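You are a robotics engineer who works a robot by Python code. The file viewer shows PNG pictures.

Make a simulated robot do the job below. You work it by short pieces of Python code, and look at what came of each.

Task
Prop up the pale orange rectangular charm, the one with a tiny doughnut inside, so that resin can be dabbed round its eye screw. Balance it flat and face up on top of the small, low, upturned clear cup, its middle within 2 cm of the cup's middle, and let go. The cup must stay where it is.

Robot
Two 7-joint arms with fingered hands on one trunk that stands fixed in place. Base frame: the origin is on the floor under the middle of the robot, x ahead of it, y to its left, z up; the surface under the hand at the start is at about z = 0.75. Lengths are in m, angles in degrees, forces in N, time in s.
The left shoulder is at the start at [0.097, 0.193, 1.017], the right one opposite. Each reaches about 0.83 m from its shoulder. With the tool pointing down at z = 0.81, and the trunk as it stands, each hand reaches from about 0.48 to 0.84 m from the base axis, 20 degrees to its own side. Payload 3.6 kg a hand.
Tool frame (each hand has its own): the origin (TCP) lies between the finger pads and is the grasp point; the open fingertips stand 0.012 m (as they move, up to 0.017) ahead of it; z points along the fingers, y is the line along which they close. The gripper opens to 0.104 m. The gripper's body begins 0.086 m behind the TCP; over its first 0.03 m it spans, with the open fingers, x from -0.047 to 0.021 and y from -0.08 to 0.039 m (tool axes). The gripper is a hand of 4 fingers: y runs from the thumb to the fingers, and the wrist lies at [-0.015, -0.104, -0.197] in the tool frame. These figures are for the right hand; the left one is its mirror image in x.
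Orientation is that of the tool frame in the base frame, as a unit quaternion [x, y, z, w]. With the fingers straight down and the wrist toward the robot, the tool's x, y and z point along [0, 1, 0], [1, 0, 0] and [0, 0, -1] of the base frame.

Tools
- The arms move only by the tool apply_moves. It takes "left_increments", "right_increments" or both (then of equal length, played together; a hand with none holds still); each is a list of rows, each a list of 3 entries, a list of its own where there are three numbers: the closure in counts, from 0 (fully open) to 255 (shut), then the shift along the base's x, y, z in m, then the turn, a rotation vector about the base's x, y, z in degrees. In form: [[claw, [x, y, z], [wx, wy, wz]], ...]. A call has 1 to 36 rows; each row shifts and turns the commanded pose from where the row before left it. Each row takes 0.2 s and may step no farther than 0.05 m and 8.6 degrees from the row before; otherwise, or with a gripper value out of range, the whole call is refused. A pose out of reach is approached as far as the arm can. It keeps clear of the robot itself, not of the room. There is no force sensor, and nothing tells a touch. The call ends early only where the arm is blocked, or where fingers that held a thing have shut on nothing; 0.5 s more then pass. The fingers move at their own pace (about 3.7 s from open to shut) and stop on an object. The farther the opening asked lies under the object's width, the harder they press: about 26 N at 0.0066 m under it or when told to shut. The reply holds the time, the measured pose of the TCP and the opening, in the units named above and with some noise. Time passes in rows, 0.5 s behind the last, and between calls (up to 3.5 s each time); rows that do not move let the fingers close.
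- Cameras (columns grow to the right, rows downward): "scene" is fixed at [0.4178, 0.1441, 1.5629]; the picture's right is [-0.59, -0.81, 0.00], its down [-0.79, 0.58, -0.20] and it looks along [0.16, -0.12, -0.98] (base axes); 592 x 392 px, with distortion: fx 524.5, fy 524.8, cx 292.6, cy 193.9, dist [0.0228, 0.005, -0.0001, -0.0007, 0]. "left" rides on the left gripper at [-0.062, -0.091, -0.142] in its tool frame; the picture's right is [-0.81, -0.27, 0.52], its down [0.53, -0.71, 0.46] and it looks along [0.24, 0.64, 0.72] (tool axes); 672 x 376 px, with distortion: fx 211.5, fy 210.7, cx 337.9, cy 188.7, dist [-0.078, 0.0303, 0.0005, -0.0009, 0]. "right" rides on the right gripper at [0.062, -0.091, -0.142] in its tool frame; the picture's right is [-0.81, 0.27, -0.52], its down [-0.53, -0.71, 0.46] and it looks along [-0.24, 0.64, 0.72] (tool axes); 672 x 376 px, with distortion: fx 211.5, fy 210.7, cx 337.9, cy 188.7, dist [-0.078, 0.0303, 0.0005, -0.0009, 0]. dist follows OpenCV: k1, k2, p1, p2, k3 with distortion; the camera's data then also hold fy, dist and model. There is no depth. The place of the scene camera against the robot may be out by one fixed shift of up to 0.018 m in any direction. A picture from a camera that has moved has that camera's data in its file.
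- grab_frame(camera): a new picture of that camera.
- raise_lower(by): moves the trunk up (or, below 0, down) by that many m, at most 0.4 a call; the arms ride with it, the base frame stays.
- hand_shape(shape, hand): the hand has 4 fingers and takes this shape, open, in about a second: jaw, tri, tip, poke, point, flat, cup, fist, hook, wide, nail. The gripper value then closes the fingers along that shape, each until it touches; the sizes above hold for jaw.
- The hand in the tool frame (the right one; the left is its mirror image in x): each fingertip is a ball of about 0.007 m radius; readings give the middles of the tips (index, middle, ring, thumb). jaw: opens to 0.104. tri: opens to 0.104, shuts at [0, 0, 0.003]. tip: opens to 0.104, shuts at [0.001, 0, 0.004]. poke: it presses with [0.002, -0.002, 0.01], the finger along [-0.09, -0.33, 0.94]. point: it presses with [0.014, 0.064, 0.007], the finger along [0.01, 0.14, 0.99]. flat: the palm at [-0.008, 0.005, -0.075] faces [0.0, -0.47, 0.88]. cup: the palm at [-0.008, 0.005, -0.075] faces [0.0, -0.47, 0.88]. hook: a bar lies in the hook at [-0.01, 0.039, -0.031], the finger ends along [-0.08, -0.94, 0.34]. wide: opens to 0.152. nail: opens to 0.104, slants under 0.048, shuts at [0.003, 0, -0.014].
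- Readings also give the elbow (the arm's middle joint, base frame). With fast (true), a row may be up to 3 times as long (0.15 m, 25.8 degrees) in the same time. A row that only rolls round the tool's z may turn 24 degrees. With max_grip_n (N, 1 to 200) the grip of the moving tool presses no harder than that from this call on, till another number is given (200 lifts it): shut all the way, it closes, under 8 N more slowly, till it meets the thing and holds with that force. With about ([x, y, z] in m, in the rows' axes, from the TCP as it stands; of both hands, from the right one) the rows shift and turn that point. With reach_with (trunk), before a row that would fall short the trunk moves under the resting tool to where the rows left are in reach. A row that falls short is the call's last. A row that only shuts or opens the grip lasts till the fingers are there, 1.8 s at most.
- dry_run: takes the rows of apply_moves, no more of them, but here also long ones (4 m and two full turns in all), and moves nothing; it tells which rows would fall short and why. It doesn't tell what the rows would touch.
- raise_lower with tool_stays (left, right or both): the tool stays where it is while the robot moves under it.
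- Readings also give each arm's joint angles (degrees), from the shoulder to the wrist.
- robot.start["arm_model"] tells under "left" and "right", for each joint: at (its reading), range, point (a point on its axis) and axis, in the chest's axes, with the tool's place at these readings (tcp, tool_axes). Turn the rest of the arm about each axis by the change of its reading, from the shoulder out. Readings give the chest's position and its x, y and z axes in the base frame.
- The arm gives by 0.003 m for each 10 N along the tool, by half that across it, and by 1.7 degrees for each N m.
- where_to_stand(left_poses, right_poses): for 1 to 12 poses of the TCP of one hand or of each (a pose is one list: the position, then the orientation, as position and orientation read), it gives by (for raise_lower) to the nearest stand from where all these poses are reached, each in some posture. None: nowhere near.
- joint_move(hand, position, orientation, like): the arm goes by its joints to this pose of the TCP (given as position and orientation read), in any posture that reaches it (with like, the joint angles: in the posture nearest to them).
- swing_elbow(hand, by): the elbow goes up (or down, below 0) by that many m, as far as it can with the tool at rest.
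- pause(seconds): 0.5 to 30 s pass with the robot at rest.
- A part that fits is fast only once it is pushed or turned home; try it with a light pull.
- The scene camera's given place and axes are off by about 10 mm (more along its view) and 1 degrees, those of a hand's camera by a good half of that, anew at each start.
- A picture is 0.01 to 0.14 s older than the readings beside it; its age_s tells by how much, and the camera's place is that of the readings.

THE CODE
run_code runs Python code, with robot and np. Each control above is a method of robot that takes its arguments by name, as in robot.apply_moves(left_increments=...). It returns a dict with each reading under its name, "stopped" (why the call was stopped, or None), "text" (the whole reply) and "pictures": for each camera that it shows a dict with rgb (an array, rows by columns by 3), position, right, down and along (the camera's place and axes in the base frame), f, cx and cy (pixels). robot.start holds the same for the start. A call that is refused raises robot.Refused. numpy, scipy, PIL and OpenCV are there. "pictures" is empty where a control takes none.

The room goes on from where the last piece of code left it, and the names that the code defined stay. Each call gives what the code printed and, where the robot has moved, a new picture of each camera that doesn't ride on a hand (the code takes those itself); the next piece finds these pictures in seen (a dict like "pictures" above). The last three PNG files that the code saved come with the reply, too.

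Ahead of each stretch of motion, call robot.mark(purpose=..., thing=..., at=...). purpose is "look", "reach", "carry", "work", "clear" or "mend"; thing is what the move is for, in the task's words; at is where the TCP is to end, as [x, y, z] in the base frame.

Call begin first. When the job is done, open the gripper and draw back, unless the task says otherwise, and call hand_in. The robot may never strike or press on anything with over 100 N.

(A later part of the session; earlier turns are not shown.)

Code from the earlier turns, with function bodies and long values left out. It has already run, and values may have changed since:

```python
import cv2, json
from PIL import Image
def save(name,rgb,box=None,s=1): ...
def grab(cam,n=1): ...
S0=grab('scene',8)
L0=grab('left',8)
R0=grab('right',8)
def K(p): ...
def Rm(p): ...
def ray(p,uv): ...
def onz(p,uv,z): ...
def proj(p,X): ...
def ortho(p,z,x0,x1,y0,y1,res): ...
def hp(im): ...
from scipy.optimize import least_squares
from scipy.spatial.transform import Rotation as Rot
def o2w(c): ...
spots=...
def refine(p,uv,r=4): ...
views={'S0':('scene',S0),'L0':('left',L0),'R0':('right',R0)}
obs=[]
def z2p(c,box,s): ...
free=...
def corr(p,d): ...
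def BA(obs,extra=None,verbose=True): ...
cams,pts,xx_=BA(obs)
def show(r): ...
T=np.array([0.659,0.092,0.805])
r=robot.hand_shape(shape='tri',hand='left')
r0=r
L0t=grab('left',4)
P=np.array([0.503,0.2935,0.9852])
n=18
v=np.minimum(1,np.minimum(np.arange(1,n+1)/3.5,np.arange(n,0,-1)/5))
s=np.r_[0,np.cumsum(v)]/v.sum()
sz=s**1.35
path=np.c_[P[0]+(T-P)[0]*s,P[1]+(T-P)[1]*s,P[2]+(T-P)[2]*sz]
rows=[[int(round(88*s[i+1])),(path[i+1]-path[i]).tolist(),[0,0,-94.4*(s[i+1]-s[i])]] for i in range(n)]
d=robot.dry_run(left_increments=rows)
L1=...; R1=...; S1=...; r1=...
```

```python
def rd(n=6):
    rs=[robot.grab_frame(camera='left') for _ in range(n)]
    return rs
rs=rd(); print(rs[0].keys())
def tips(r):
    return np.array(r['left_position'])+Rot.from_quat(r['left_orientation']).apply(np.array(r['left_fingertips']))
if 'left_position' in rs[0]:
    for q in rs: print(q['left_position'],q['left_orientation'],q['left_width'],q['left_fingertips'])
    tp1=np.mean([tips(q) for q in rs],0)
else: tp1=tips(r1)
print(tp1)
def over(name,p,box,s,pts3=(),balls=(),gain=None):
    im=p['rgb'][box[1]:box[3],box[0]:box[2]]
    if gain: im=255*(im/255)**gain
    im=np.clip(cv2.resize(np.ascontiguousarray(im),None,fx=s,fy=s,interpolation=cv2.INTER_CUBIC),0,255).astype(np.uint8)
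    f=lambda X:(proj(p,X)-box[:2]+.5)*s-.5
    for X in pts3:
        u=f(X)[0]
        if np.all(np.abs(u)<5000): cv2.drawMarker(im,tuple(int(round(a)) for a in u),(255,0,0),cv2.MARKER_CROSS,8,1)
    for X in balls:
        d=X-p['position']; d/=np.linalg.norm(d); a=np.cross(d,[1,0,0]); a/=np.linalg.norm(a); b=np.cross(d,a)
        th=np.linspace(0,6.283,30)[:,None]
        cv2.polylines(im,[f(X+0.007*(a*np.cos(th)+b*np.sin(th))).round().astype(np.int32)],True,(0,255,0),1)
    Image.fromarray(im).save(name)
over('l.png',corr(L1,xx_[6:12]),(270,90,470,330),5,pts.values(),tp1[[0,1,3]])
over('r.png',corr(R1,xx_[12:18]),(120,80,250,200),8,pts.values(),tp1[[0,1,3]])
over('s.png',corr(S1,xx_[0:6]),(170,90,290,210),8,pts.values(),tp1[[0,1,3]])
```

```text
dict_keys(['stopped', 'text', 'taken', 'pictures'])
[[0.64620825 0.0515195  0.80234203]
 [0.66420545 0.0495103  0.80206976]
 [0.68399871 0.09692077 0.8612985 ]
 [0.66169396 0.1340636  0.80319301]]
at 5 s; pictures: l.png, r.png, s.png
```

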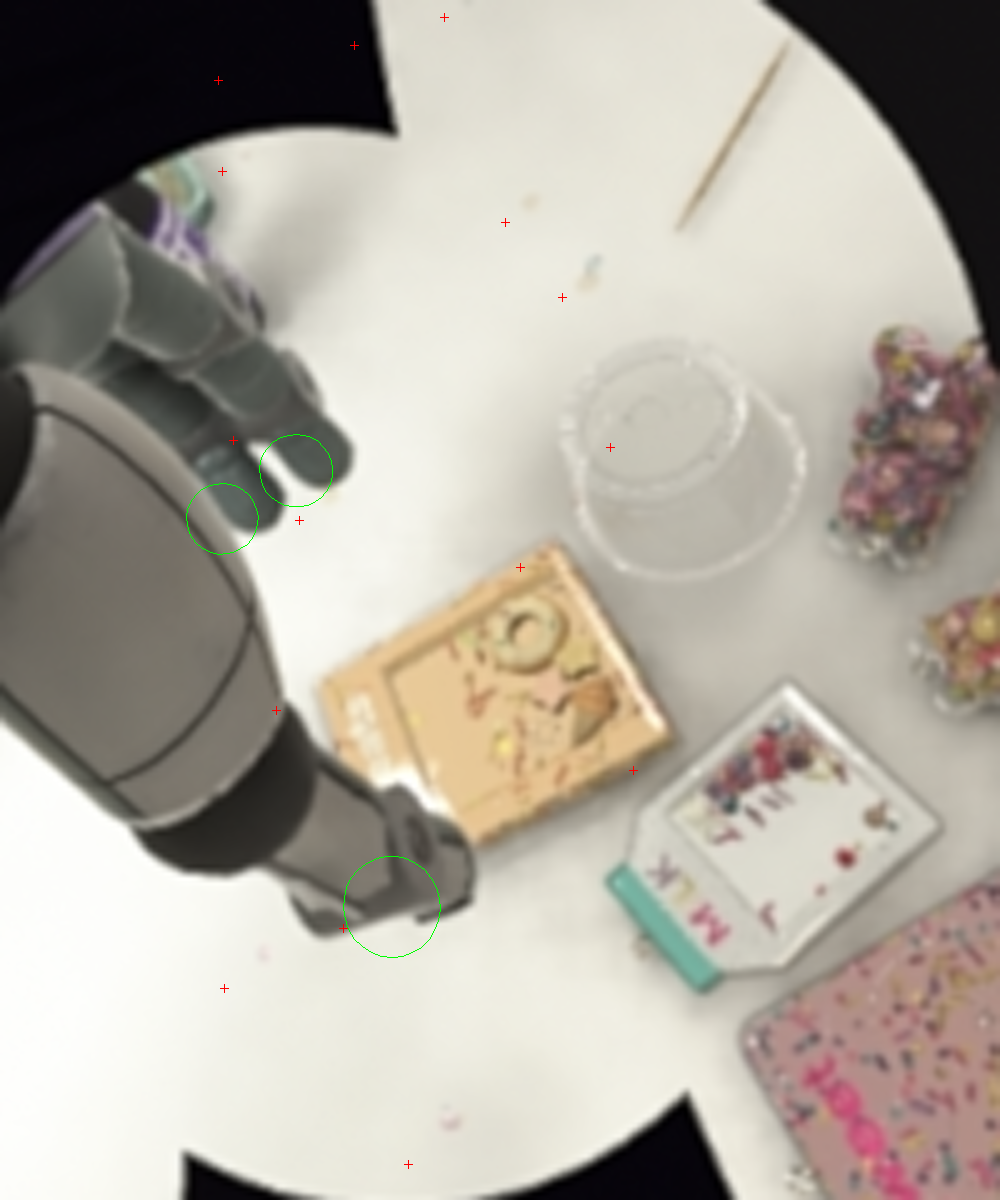

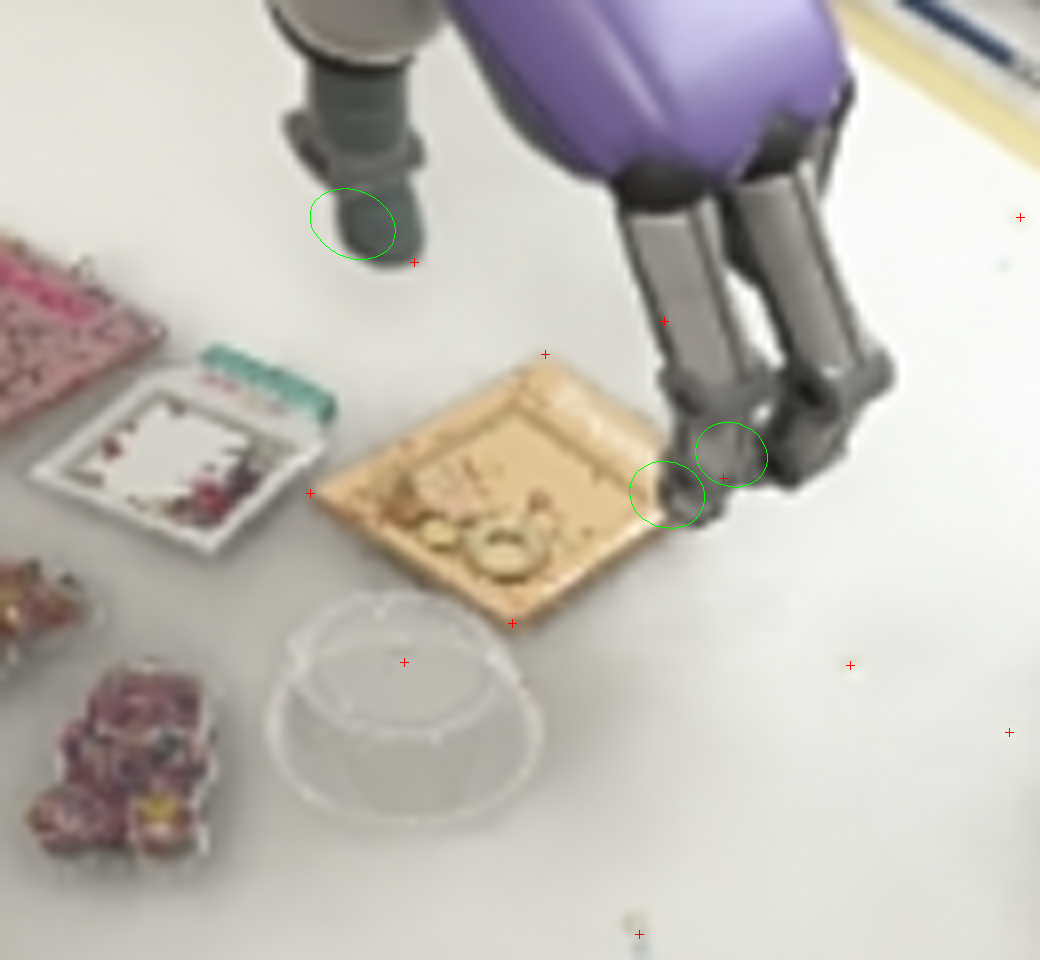

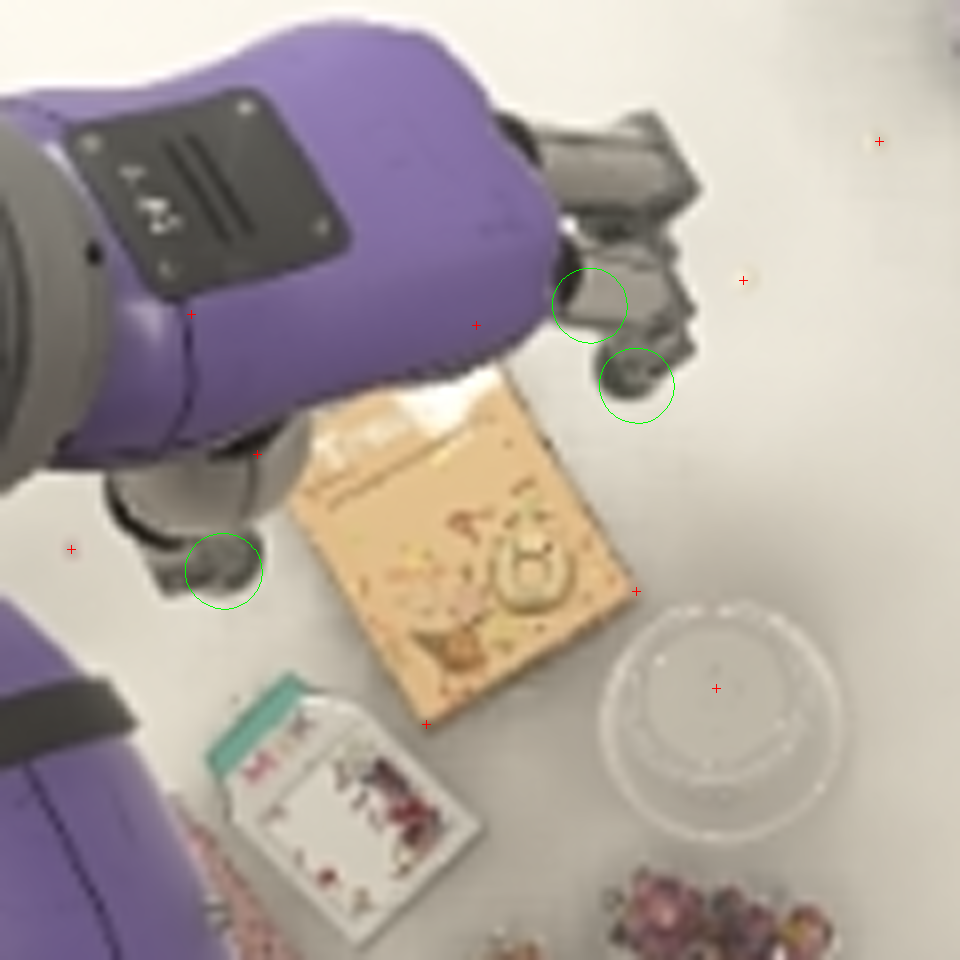

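```python
views['L1']=('left',L1)
obs1=list(obs)
bx=(270,90)
for k,c in {'i':(530,202),'e':(263,954),'d':(451,1119)}.items():
    uv=z2p(c,bx,5); uv2,snr=refine(L1,uv); print(k,uv,uv2,snr); obs1.append((k,'L1',uv,0.35))
for k,c in {'cup':(651,413),'FR':(316,685),'NR':(556,540),'NL':(678,736)}.items():
    obs1.append((k,'L1',z2p(c,bx,5),0.6))
# toothpick ends
free['t1']=free['t2']=None
for k,cs,c1 in (('t1',[(804,731),(817,717),(814,742)],(679,230)),('t2',[(851,821),(864,809),(861,830)],(788,44))):
    for vn,c in zip(('S0','L0','R0'),cs): obs1.append((k,vn,proj(views[vn][1],o2w(c))[0],0.6))
    obs1.append((k,'L1',z2p(c1,bx,5),0.7))
obs1.append(('f','L1',z2p((501,588),(0,0),2),0.5))
tipobs=[('L1',tp1[0],z2p((319,452),bx,5),0.8),('L1',tp1[1],z2p((251,498),bx,5),0.8),
        ('R0',tp1[3],z2p((383,229),(120,80),8),0.8),('R0',tp1[0],z2p((694,492),(120,80),8),0.8),('R0',tp1[1],z2p((782,455),(120,80),8),1.5),
        ('S0',tp1[0],z2p((630,366),(170,90),8),0.8),('S0',tp1[3],z2p((229,558),(170,90),8),0.8)]
ex=lambda cams,pts,x:[(proj(cams[v],X)[0]-uv)/s for v,X,uv,s in tipobs]
print('no tips');BA(obs1)
print('tips');cams,pts,xx_=BA(obs1,ex)
print(np.round(ex(cams,pts,xx_),1))
print('centre',np.mean([pts[k] for k in ('FL','FR','NL','NR')],0))
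over('l.png',cams['L1'],(270,90,470,330),5,pts.values(),tp1[[0,1,3]])
over('r.png',corr(R1,xx_[12:18]),(120,80,250,200),8,pts.values(),tp1[[0,1,3]])
over('s.png',corr(L0t,xx_[6:12]),(270,120,470,330),5,pts.values(),tips(r0)[[0,1,3]])
```

```text
i [375.6 130. ] [375.59579434 129.99133668] 25.544219397933684
e [322.2 280.4] [322.05919422 280.61156688] 19.46269803027118
d [359.8 313.4] [360.02793651 314.41476459] 11.034457832058461
no tips
table 0.7429 0.0037 cost 29.388122358165617
scene [-3.2 -2.8 -3.4] [ 0.61 -0.77  0.11]
left [-0.3  9.5 -3.6] [ 0.77 -0.57 -0.42]
right [ 1.5  3.  -5. ] [-0.24  0.06  0.18]
FL [0.6886 0.1172 0.7513] [0.0018 0.0015 0.004 ]
FR [0.685  0.0667 0.7515] [0.0017 0.0015 0.0038]
NL [0.6231 0.1219 0.7506] [0.0013 0.0012 0.0038]
NR [0.621  0.0723 0.7518] [0.0013 0.0012 0.0038]
cup [0.591  0.0726 0.77  ] [0.0011 0.0011 0.0037]
t1 [0.5534 0.0134 0.7428] [0.0012 0.0012 0.0038]
t2 [ 0.4989 -0.016   0.7424] [0.0011 0.0013 0.0038]
[('i', 'R0', array([ 0.1, -0.6]))]
tips
table 0.7503 0.001 cost 36.02695499902961
scene [-1.3 -5.7 -6.8] [ 0.76 -0.63  0.04]
left [-2.9  6.  -8.1] [ 0.78 -0.52 -0.5 ]
right [ 2.8  0.4 -8.9] [-0.3   0.02  0.09]
FL [0.6876 0.1174 0.7587] [0.0011 0.0008 0.0019]
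FR [0.684  0.0671 0.7589] [0.0009 0.0008 0.0015]
NL [0.6224 0.1221 0.758 ] [0.0007 0.0006 0.0014]
NR [0.6203 0.0727 0.7591] [0.0006 0.0007 0.0013]
cup [0.5904 0.073  0.7772] [0.0006 0.0006 0.0012]
t1 [0.553  0.0142 0.7501] [0.0007 0.0008 0.0014]
t2 [ 0.4987 -0.0151  0.7497] [0.0008 0.0009 0.0014]
[('i', 'R0', array([ 0.1, -0.6]))]
[[ 0.3 -0.2]
 [-0.5 -0.1]
 [ 0.1 -0.1]
 [-0.8  0.1]
 [-2.5 -0.1]
 [ 0.2 -0.1]
 [-0.7 -1.6]]
centre [0.65357628 0.09481253 0.75866614]
at 5 s; pictures: l.png, r.png, s.png
```

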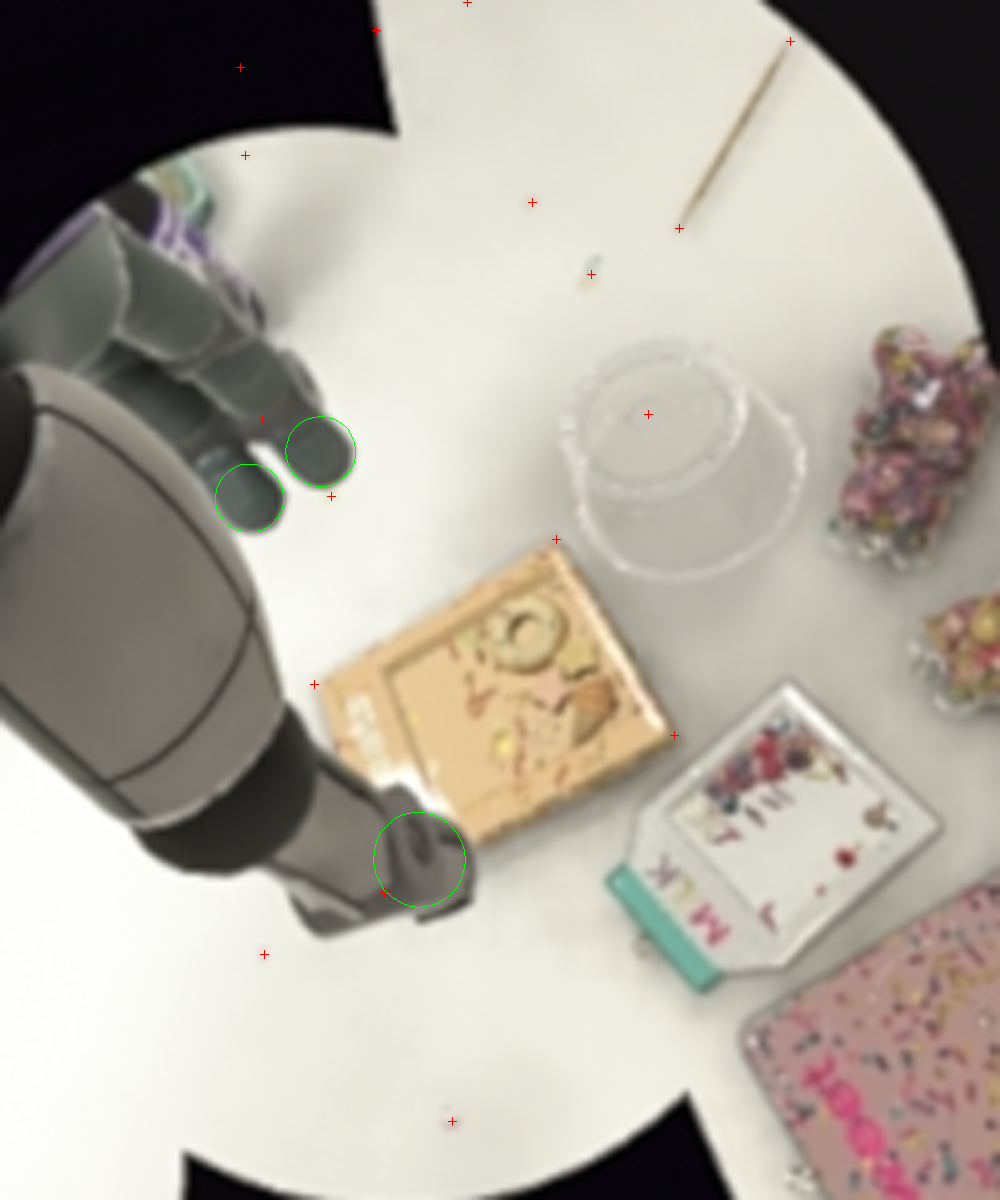

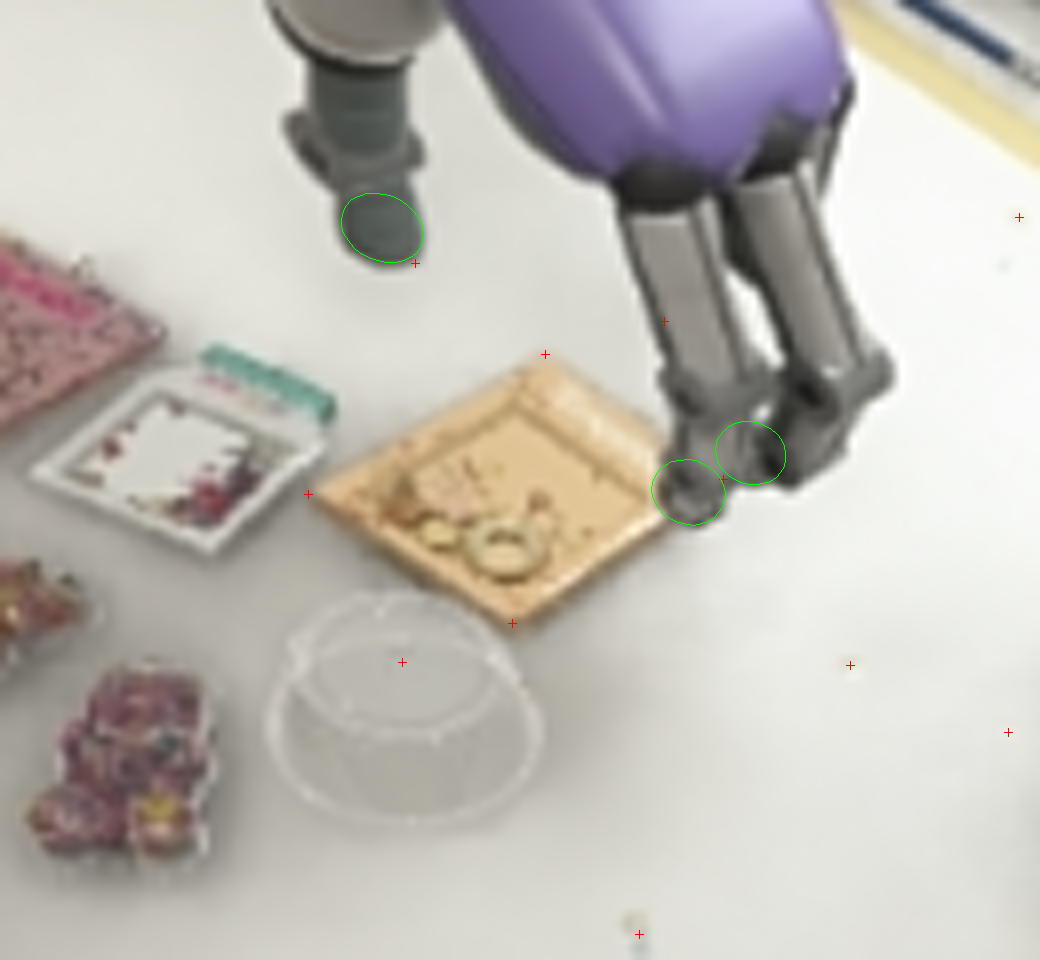

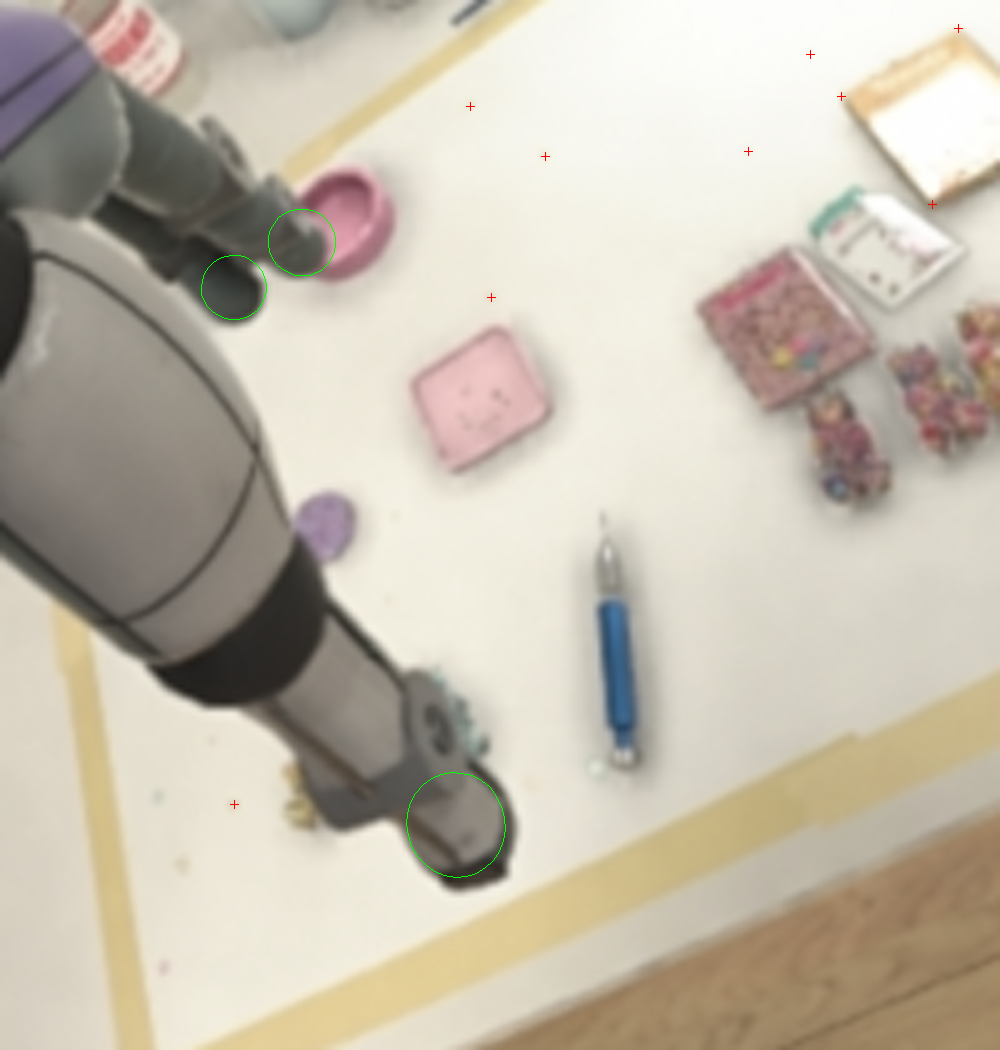

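```python
obs2=list(obs1)
for k,(cl,cr,cs) in {'mg':((606,879),(335,401),(293,673)),'mg2':((706,994),(213,346),(206,755)),'mb':((789,680),(210,550),(484,826)),'mb2':((943,827),(30,470),(356,945))}.items():
    free[k]=None
    obs2+=[(k,'L1',z2p(cl,bx,5),0.7),(k,'R0',z2p(cr,(120,80),8),0.7),(k,'S0',z2p(cs,(170,90),8),0.7)]
cams,pts,xx_=BA(obs2,ex)
print(onz(cams['L1'],[z2p((636,822),bx,5),z2p((606,879),bx,5)],0.757))
ims=[]
for p in (cams['S0'],cams['L1'],cams['R0']):
    im=np.clip(ortho(p,0.758,0.55,0.71,0.04,0.18,0.00025),0,255).astype(np.uint8)
    ey=np.array([np.sin(np.radians(4.4)),np.cos(np.radians(4.4))]); exx=np.array([ey[1],-ey[0]])
    C=np.array([0.656,0.0935])
    for c,rr in ((C+ey*0.038,0.008),(C-ey*0.037+exx*0.009,0.007),(C-ey*0.037-exx*0.009,0.007)):
        cv2.circle(im,(int((0.18-c[1])/0.00025),int((0.71-c[0])/0.00025)),int(rr/0.00025),(0,200,0),1)
    ims.append(im)
save('o.png',np.hstack(ims))
ims=[]
for z in (0.7745,0.777):
    row=[]
    for p in (corr(S1,xx_[:6]),cams['L1'],corr(R1,xx_[12:18]),cams['R0']):
        im=np.clip(hp(ortho(p,z,0.55,0.63,0.033,0.113,0.0002)),0,255).astype(np.uint8)
        cv2.circle(im,(int((0.113-0.073)/0.0002),int((0.63-0.5904)/0.0002)),int(0.0185/0.0002),(255,0,0),1)
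        row.append(im)
    ims.append(np.hstack(row))
save('c.png',np.vstack(ims))
```

```text
table 0.7504 0.001 cost 39.13082100147654
scene [-3.3 -5.5 -6.8] [ 0.74 -0.76  0.03]
left [-3.1  6.1 -7.6] [ 0.75 -0.58 -0.5 ]
right [ 2.8  0.1 -9.1] [-0.25  0.01  0.11]
FL [0.6875 0.1173 0.7587] [0.0011 0.0008 0.0018]
FR [0.6839 0.067  0.7589] [0.0009 0.0008 0.0015]
NL [0.6224 0.122  0.758 ] [0.0007 0.0006 0.0014]
NR [0.6203 0.0727 0.7592] [0.0006 0.0007 0.0013]
cup [0.5905 0.073  0.7772] [0.0006 0.0006 0.0012]
mb [0.5998 0.1245 0.7569] [0.0007 0.0007 0.0017]
mb2 [0.595  0.1583 0.756 ] [0.0007 0.0007 0.0018]
mg [0.6473 0.137  0.7563] [0.0008 0.0007 0.0018]
mg2 [0.6424 0.1614 0.7562] [0.0009 0.0007 0.0019]
t1 [0.553  0.0141 0.7501] [0.0007 0.0008 0.0014]
t2 [ 0.4987 -0.0151  0.7496] [0.0008 0.0009 0.0014]
[('i', 'R0', array([ 0.1, -0.7]))]
[[0.63714664 0.13132806 0.757     ]
 [0.64721791 0.13716593 0.757     ]]
at 5 s; pictures: o.png, c.png
```

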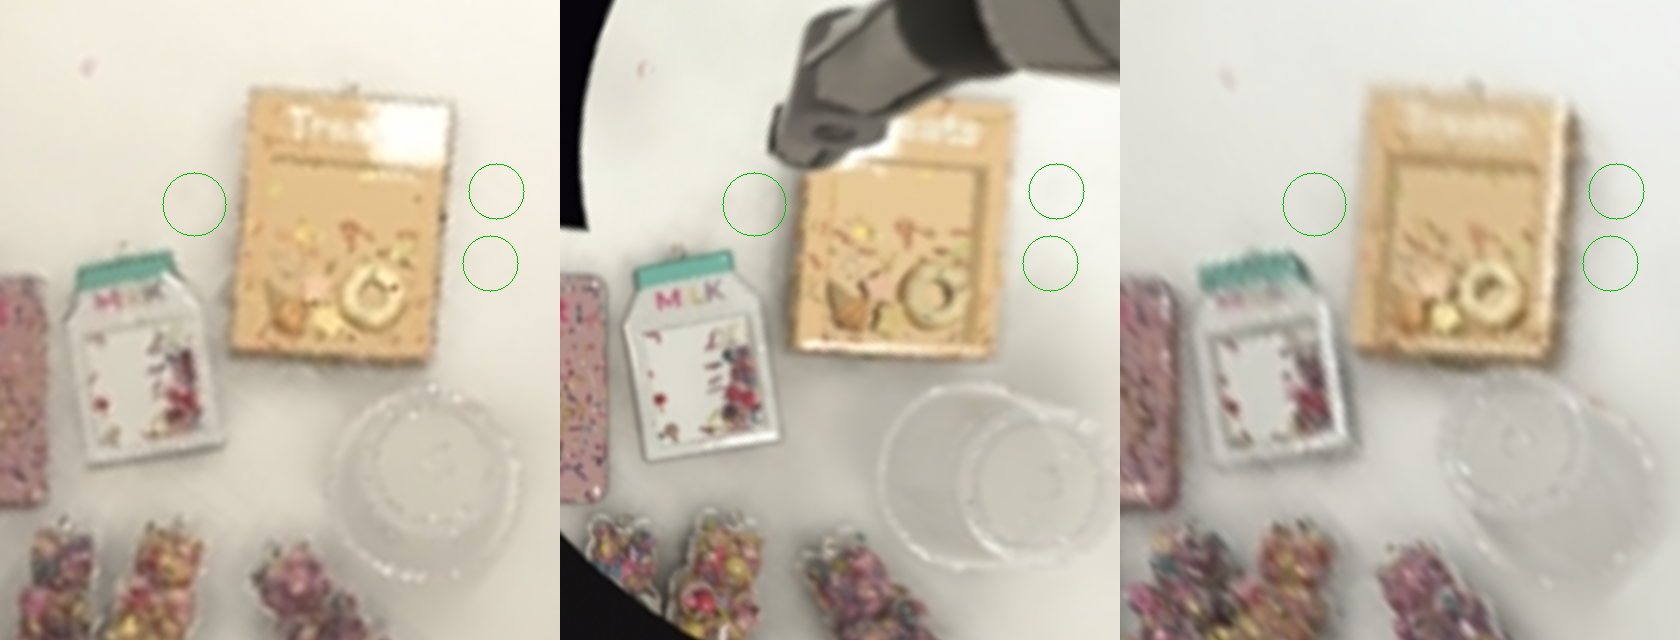

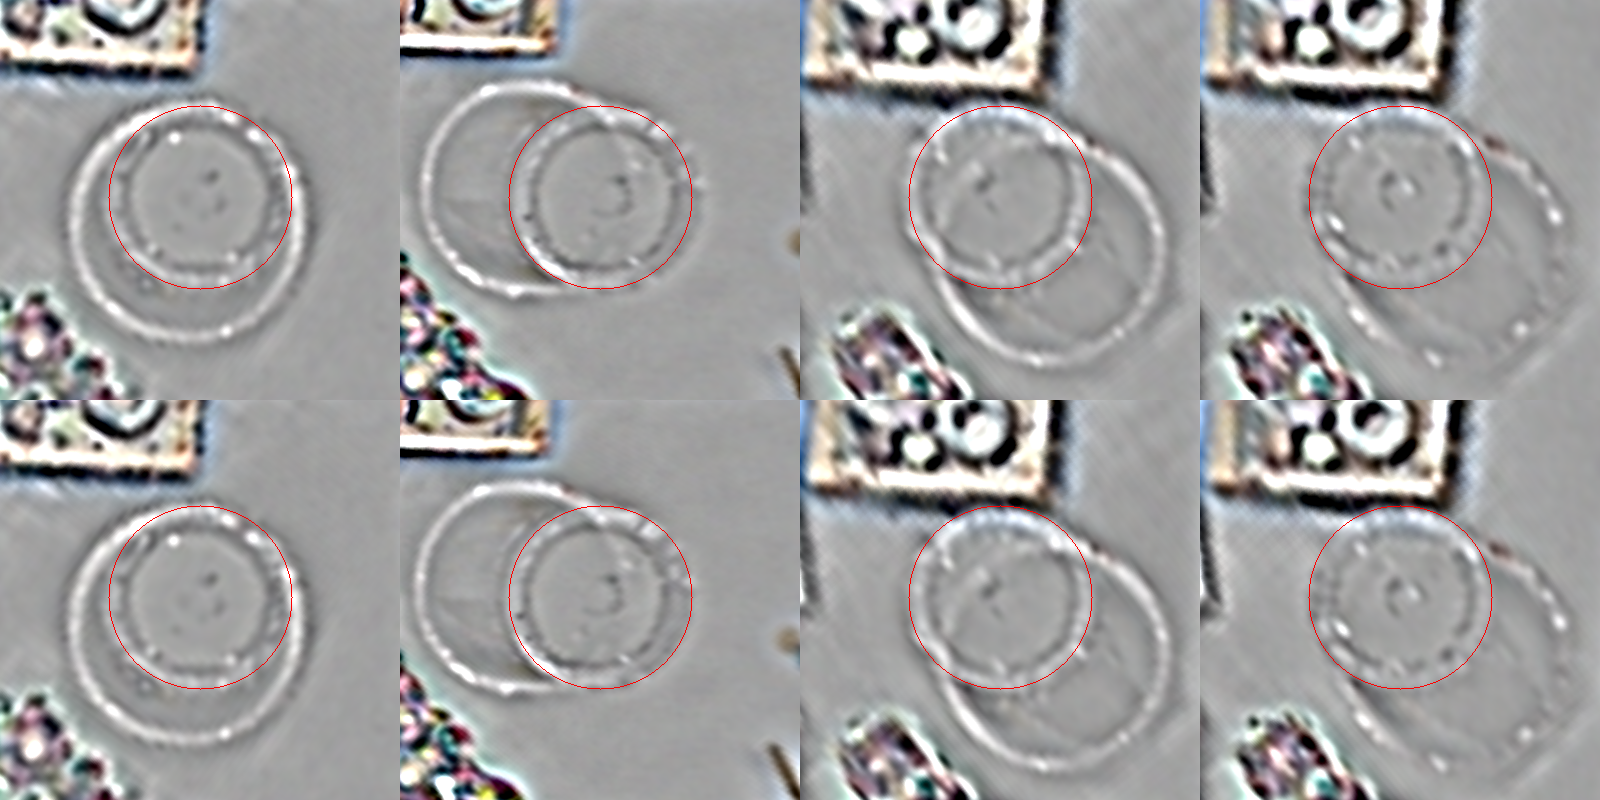

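```python
def ease(n):
    t=np.arange(n+1)/n; return t*t*(3-2*t)
G=np.array([0.6565,0.0941,0.7613])
robot.mark(purpose='reach',thing='pale orange rectangular charm',at=G.tolist())
D=G-np.array(r1['left_position'])
sz=np.array([0,.12,.33,.56,.76,.89,.965,1]); sx=np.array([0,.3,.7,1,1,1,1,1])
rows=[[[98,106,110,110,110,110,110][i],[D[0]*(sx[i+1]-sx[i]),D[1]*(sx[i+1]-sx[i]),D[2]*(sz[i+1]-sz[i])],[-0.6*(sx[i+1]-sx[i]),0,0]] for i in range(7)]
r2=robot.apply_moves(left_increments=rows); show(r2); print(tips(r2))
def look(r,extra=()):
    global Lk,Sk,Rk
    Lk=corr(grab('left',6),xx_[6:12]); Sk=corr(grab('scene',6),xx_[:6]); Rk=corr(grab('right',6),xx_[12:18])
    P=[pts[k] for k in ('FL','FR','NL','NR','cup','mg','mg2','mb','mb2','d','e','g','i','t1')]+list(extra)
    tp=tips(r)[[0,1,3]]
    over('l.png',Lk,(270,90,490,330),4,P,tp)
    over('r.png',Rk,(110,80,240,200),8,P,tp)
    over('s.png',Sk,(175,105,305,225),8,P,tp)
look(r2)
```

```text
None {'time': 6.5, 'left_position': [0.6556, 0.0933, 0.7623], 'left_orientation': [0.999, -0.037, -0.001, 0.005], 'left_width': 0.0599, 'left_fingertips': [[-0.0089, 0.0369, 0.0035], [0.0092, 0.0363, 0.0045], [0.025, -0.0071, -0.0554], [0.0, -0.0372, 0.0022]], 'left_joint angles': [108.0, 14.0, -44.2, 39.2, 83.2, -90.8, -77.1], 'left_elbow': [0.3928, 0.2484, 0.9361]}
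[[0.64398696 0.05712664 0.75918627]
 [0.66207934 0.05637599 0.75815079]
 [0.68118785 0.09908035 0.8175849 ]
 [0.65834612 0.1303744  0.75972551]]
at 7 s; pictures: scene, l.png, r.png, s.png
```

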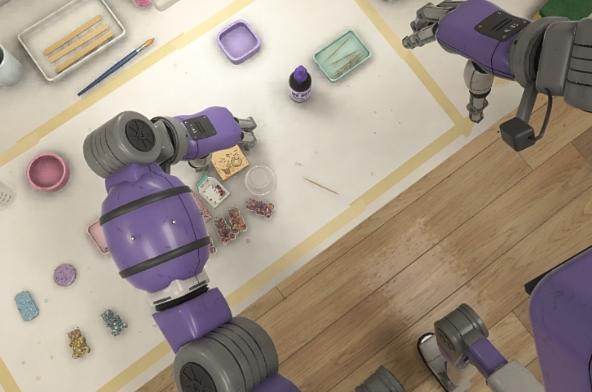

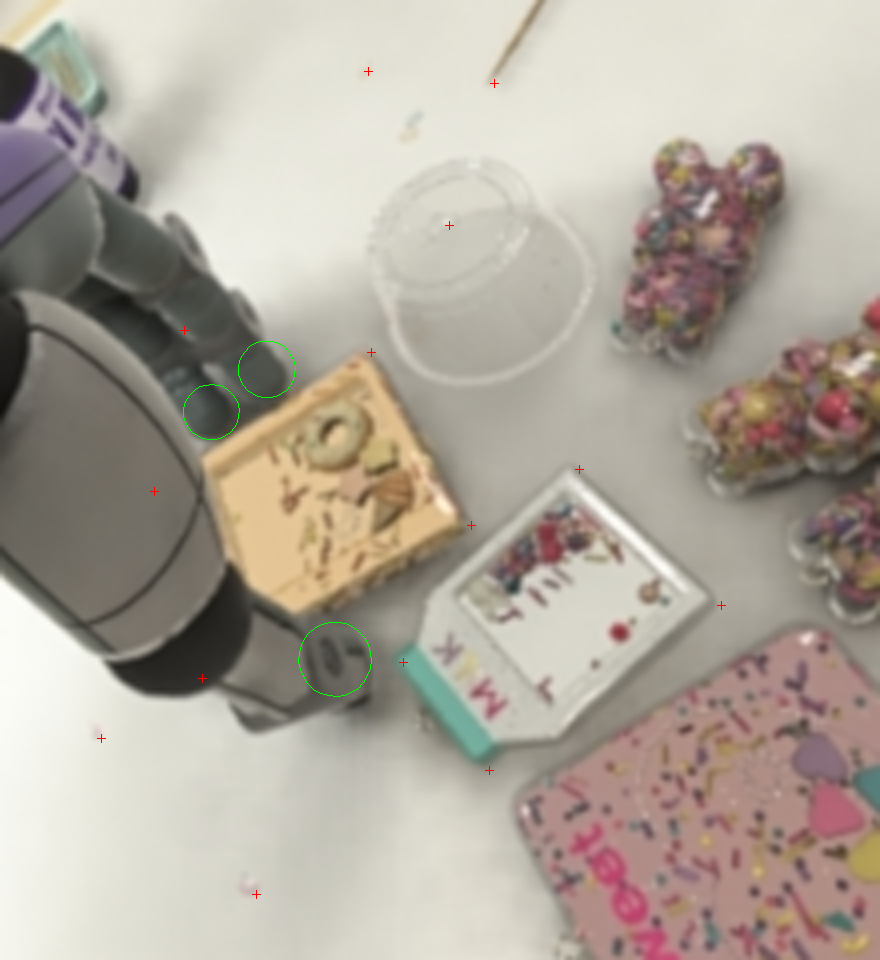

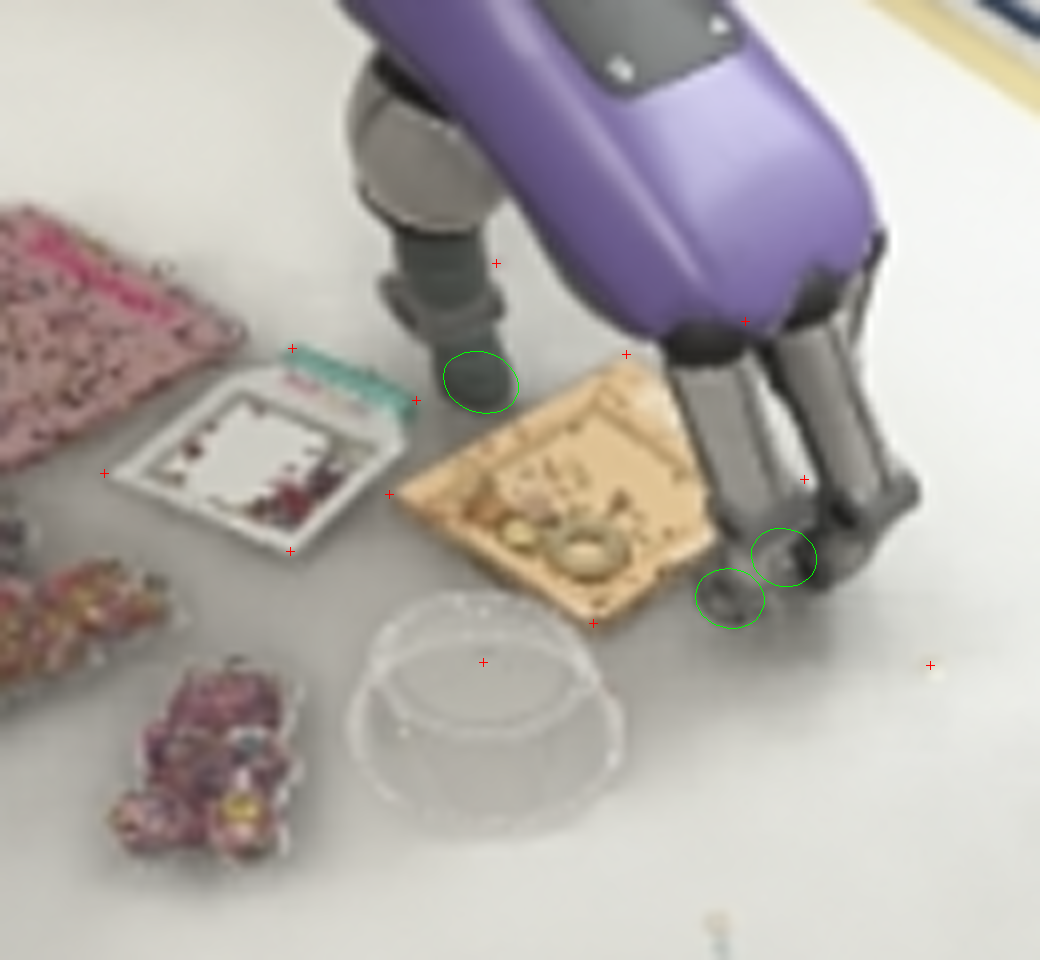

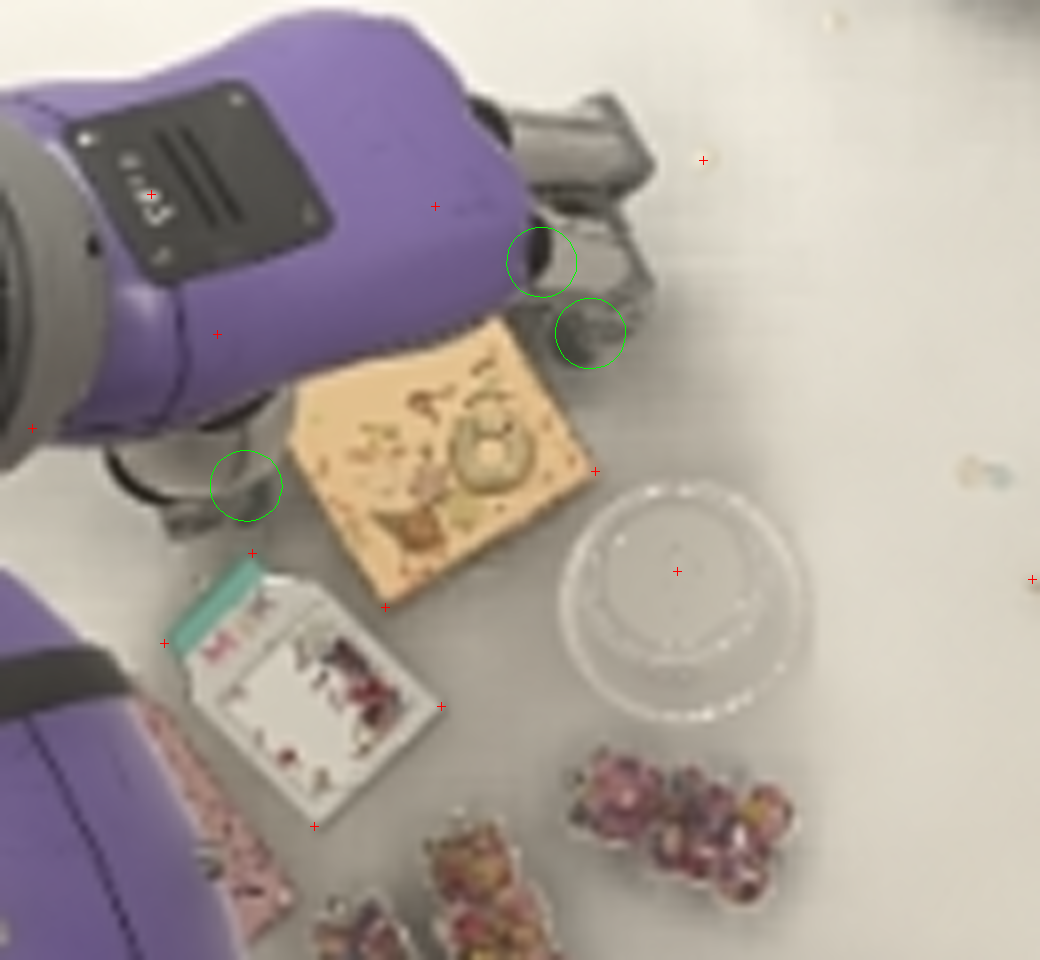

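```python
L2=grab('left',8); views['L2']=('left',L2); tp2=tips(r2)
print([robot.grab_frame(camera='left')['pictures']['left']['position'] for _ in range(3)])
obs3=list(obs2)
for k,c,s_ in (('d',(248,885),0.5),('e',(97,731),0.5),('t1',(492,81),0.7),('i',(364,72),0.7),('cup',(447,222),0.8),('NR',(368,350),0.8),('NL',(468,524),0.8),('mg',(397,658),0.8),('mg2',(482,763),0.8),('mb',(572,467),0.8),('mb2',(714,597),0.8)):
    obs3.append((k,'L2',z2p(c,bx,4),s_))
tipobs+=[('L2',tp2[0],z2p((265,370),bx,4),0.8),('L2',tp2[1],z2p((211,412),bx,4),0.8),('R0',tp2[3],z2p((476,378),(110,80),8),0.8),('R0',tp2[0],z2p((733,598),(110,80),8),0.8)]
cams,pts,xx_=BA(obs3,ex)
print('centre',np.mean([pts[k] for k in ('FL','FR','NL','NR')],0))
over('l.png',cams['L2'],(300,160,410,290),8,[pts[k] for k in ('NR','NL')]+[np.r_[pts[k][:2],xx_[18]] for k in ('NR','NL')],gain=0.8)
```

```text
[array([0.6017, 0.1901, 0.903 ]), array([0.6017, 0.1901, 0.903 ]), array([0.6017, 0.1901, 0.903 ])]
table 0.7509 0.0007 cost 45.559387244520025
scene [-3.2 -4.2 -6.9] [ 0.65 -0.78  0.03]
left [-2.6  6.4 -8.1] [ 0.66 -0.52 -0.45]
right [ 3.   0.2 -9.6] [-0.26 -0.02  0.12]
FL [0.6874 0.1169 0.7592] [0.001  0.0007 0.0017]
FR [0.6838 0.0667 0.7593] [0.0008 0.0007 0.0013]
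NL [0.6224 0.1218 0.7579] [0.0005 0.0005 0.0011]
NR [0.6202 0.0723 0.7593] [0.0005 0.0006 0.0011]
cup [0.5902 0.0727 0.7775] [0.0005 0.0006 0.0009]
mb [0.5998 0.1242 0.757 ] [0.0006 0.0006 0.0014]
mb2 [0.5947 0.1579 0.7566] [0.0006 0.0006 0.0015]
mg [0.6473 0.1367 0.7566] [0.0007 0.0006 0.0015]
mg2 [0.6423 0.161  0.7567] [0.0007 0.0006 0.0016]
t1 [0.5528 0.0138 0.7505] [0.0006 0.0007 0.0011]
t2 [ 0.4986 -0.0155  0.7501] [0.0007 0.0009 0.0013]
[('i', 'R0', array([ 0.1, -0.7]))]
centre [0.65341263 0.09442482 0.75892265]
at 7 s; pictures: l.png
```

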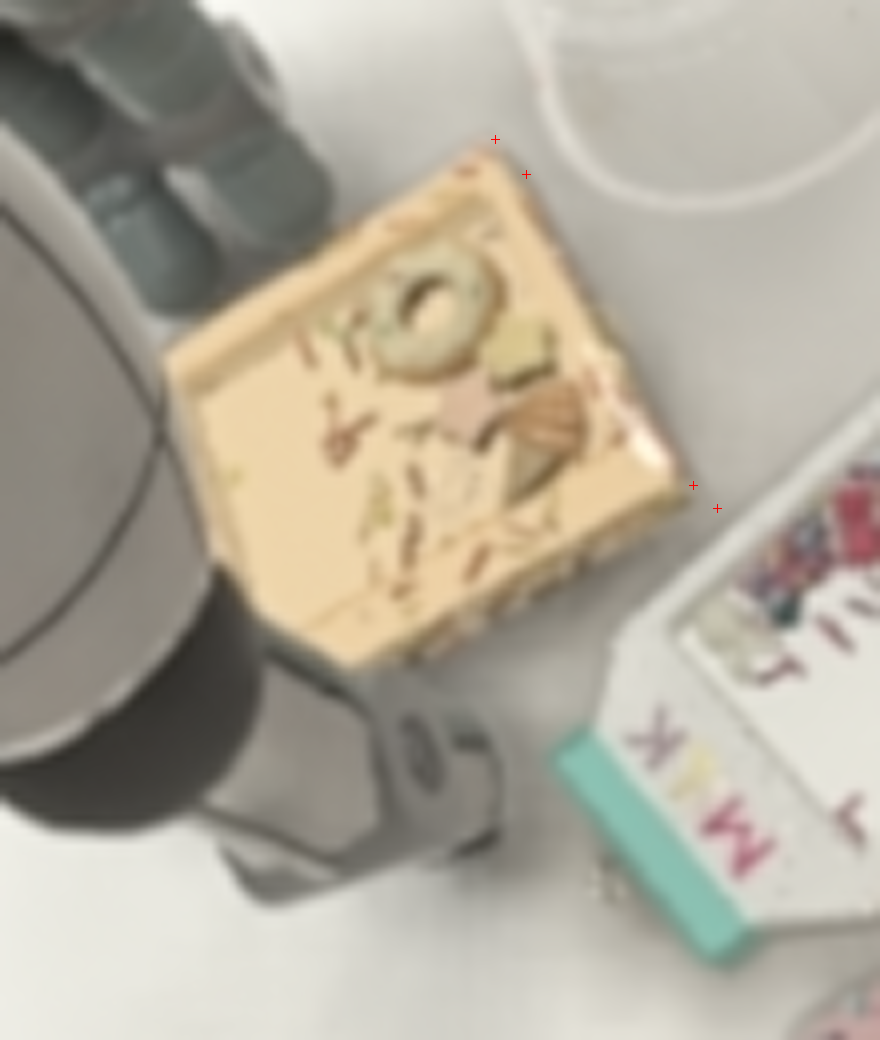

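```python
robot.mark(purpose='reach',thing='pale orange rectangular charm',at=[0.6556,0.094,0.7611])
rows=[[110,[0,0.0007,-0.0012],[0,0,0]],[255,[0,0,0],[0,0,0]]]
r3=robot.apply_moves(left_increments=rows,max_grip_n=7); show(r3); print(tips(r3)); print(r3['text'][:300])
look(r3)
```

```text
None {'time': 8.2, 'left_position': [0.6567, 0.0957, 0.7608], 'left_orientation': [0.999, -0.037, 0.0, 0.001], 'left_width': 0.0466, 'left_fingertips': [[-0.0091, 0.027, 0.0036], [0.0094, 0.0284, 0.0038], [0.0243, -0.0067, -0.0596], [-0.0001, -0.0362, 0.0031]], 'left_joint angles': [108.0, 14.1, -44.4, 39.2, 83.0, -90.8, -77.1], 'left_elbow': [0.3959, 0.2496, 0.935]}
[[0.64562741 0.06943998 0.75725331]
 [0.66397315 0.06667493 0.75705748]
 [0.68143345 0.10070325 0.82038829]
 [0.65927785 0.13180195 0.75762763]]
time: 8.2
left_position: [0.6567, 0.0957, 0.7608]
left_orientation: [0.999, -0.037, 0.0, 0.001]
left_width: 0.0466
left_shape: tri
left_fingertips: [[-0.0091, 0.027, 0.0036], [0.0094, 0.0284, 0.0038], [0.0243, -0.0067, -0.0596], [-0.0001, -0.0362, 0.0031]]
left_joint angles: [108.0, 14.1, -44.4, 39.
at 8 s; pictures: scene, l.png, r.png, s.png
```

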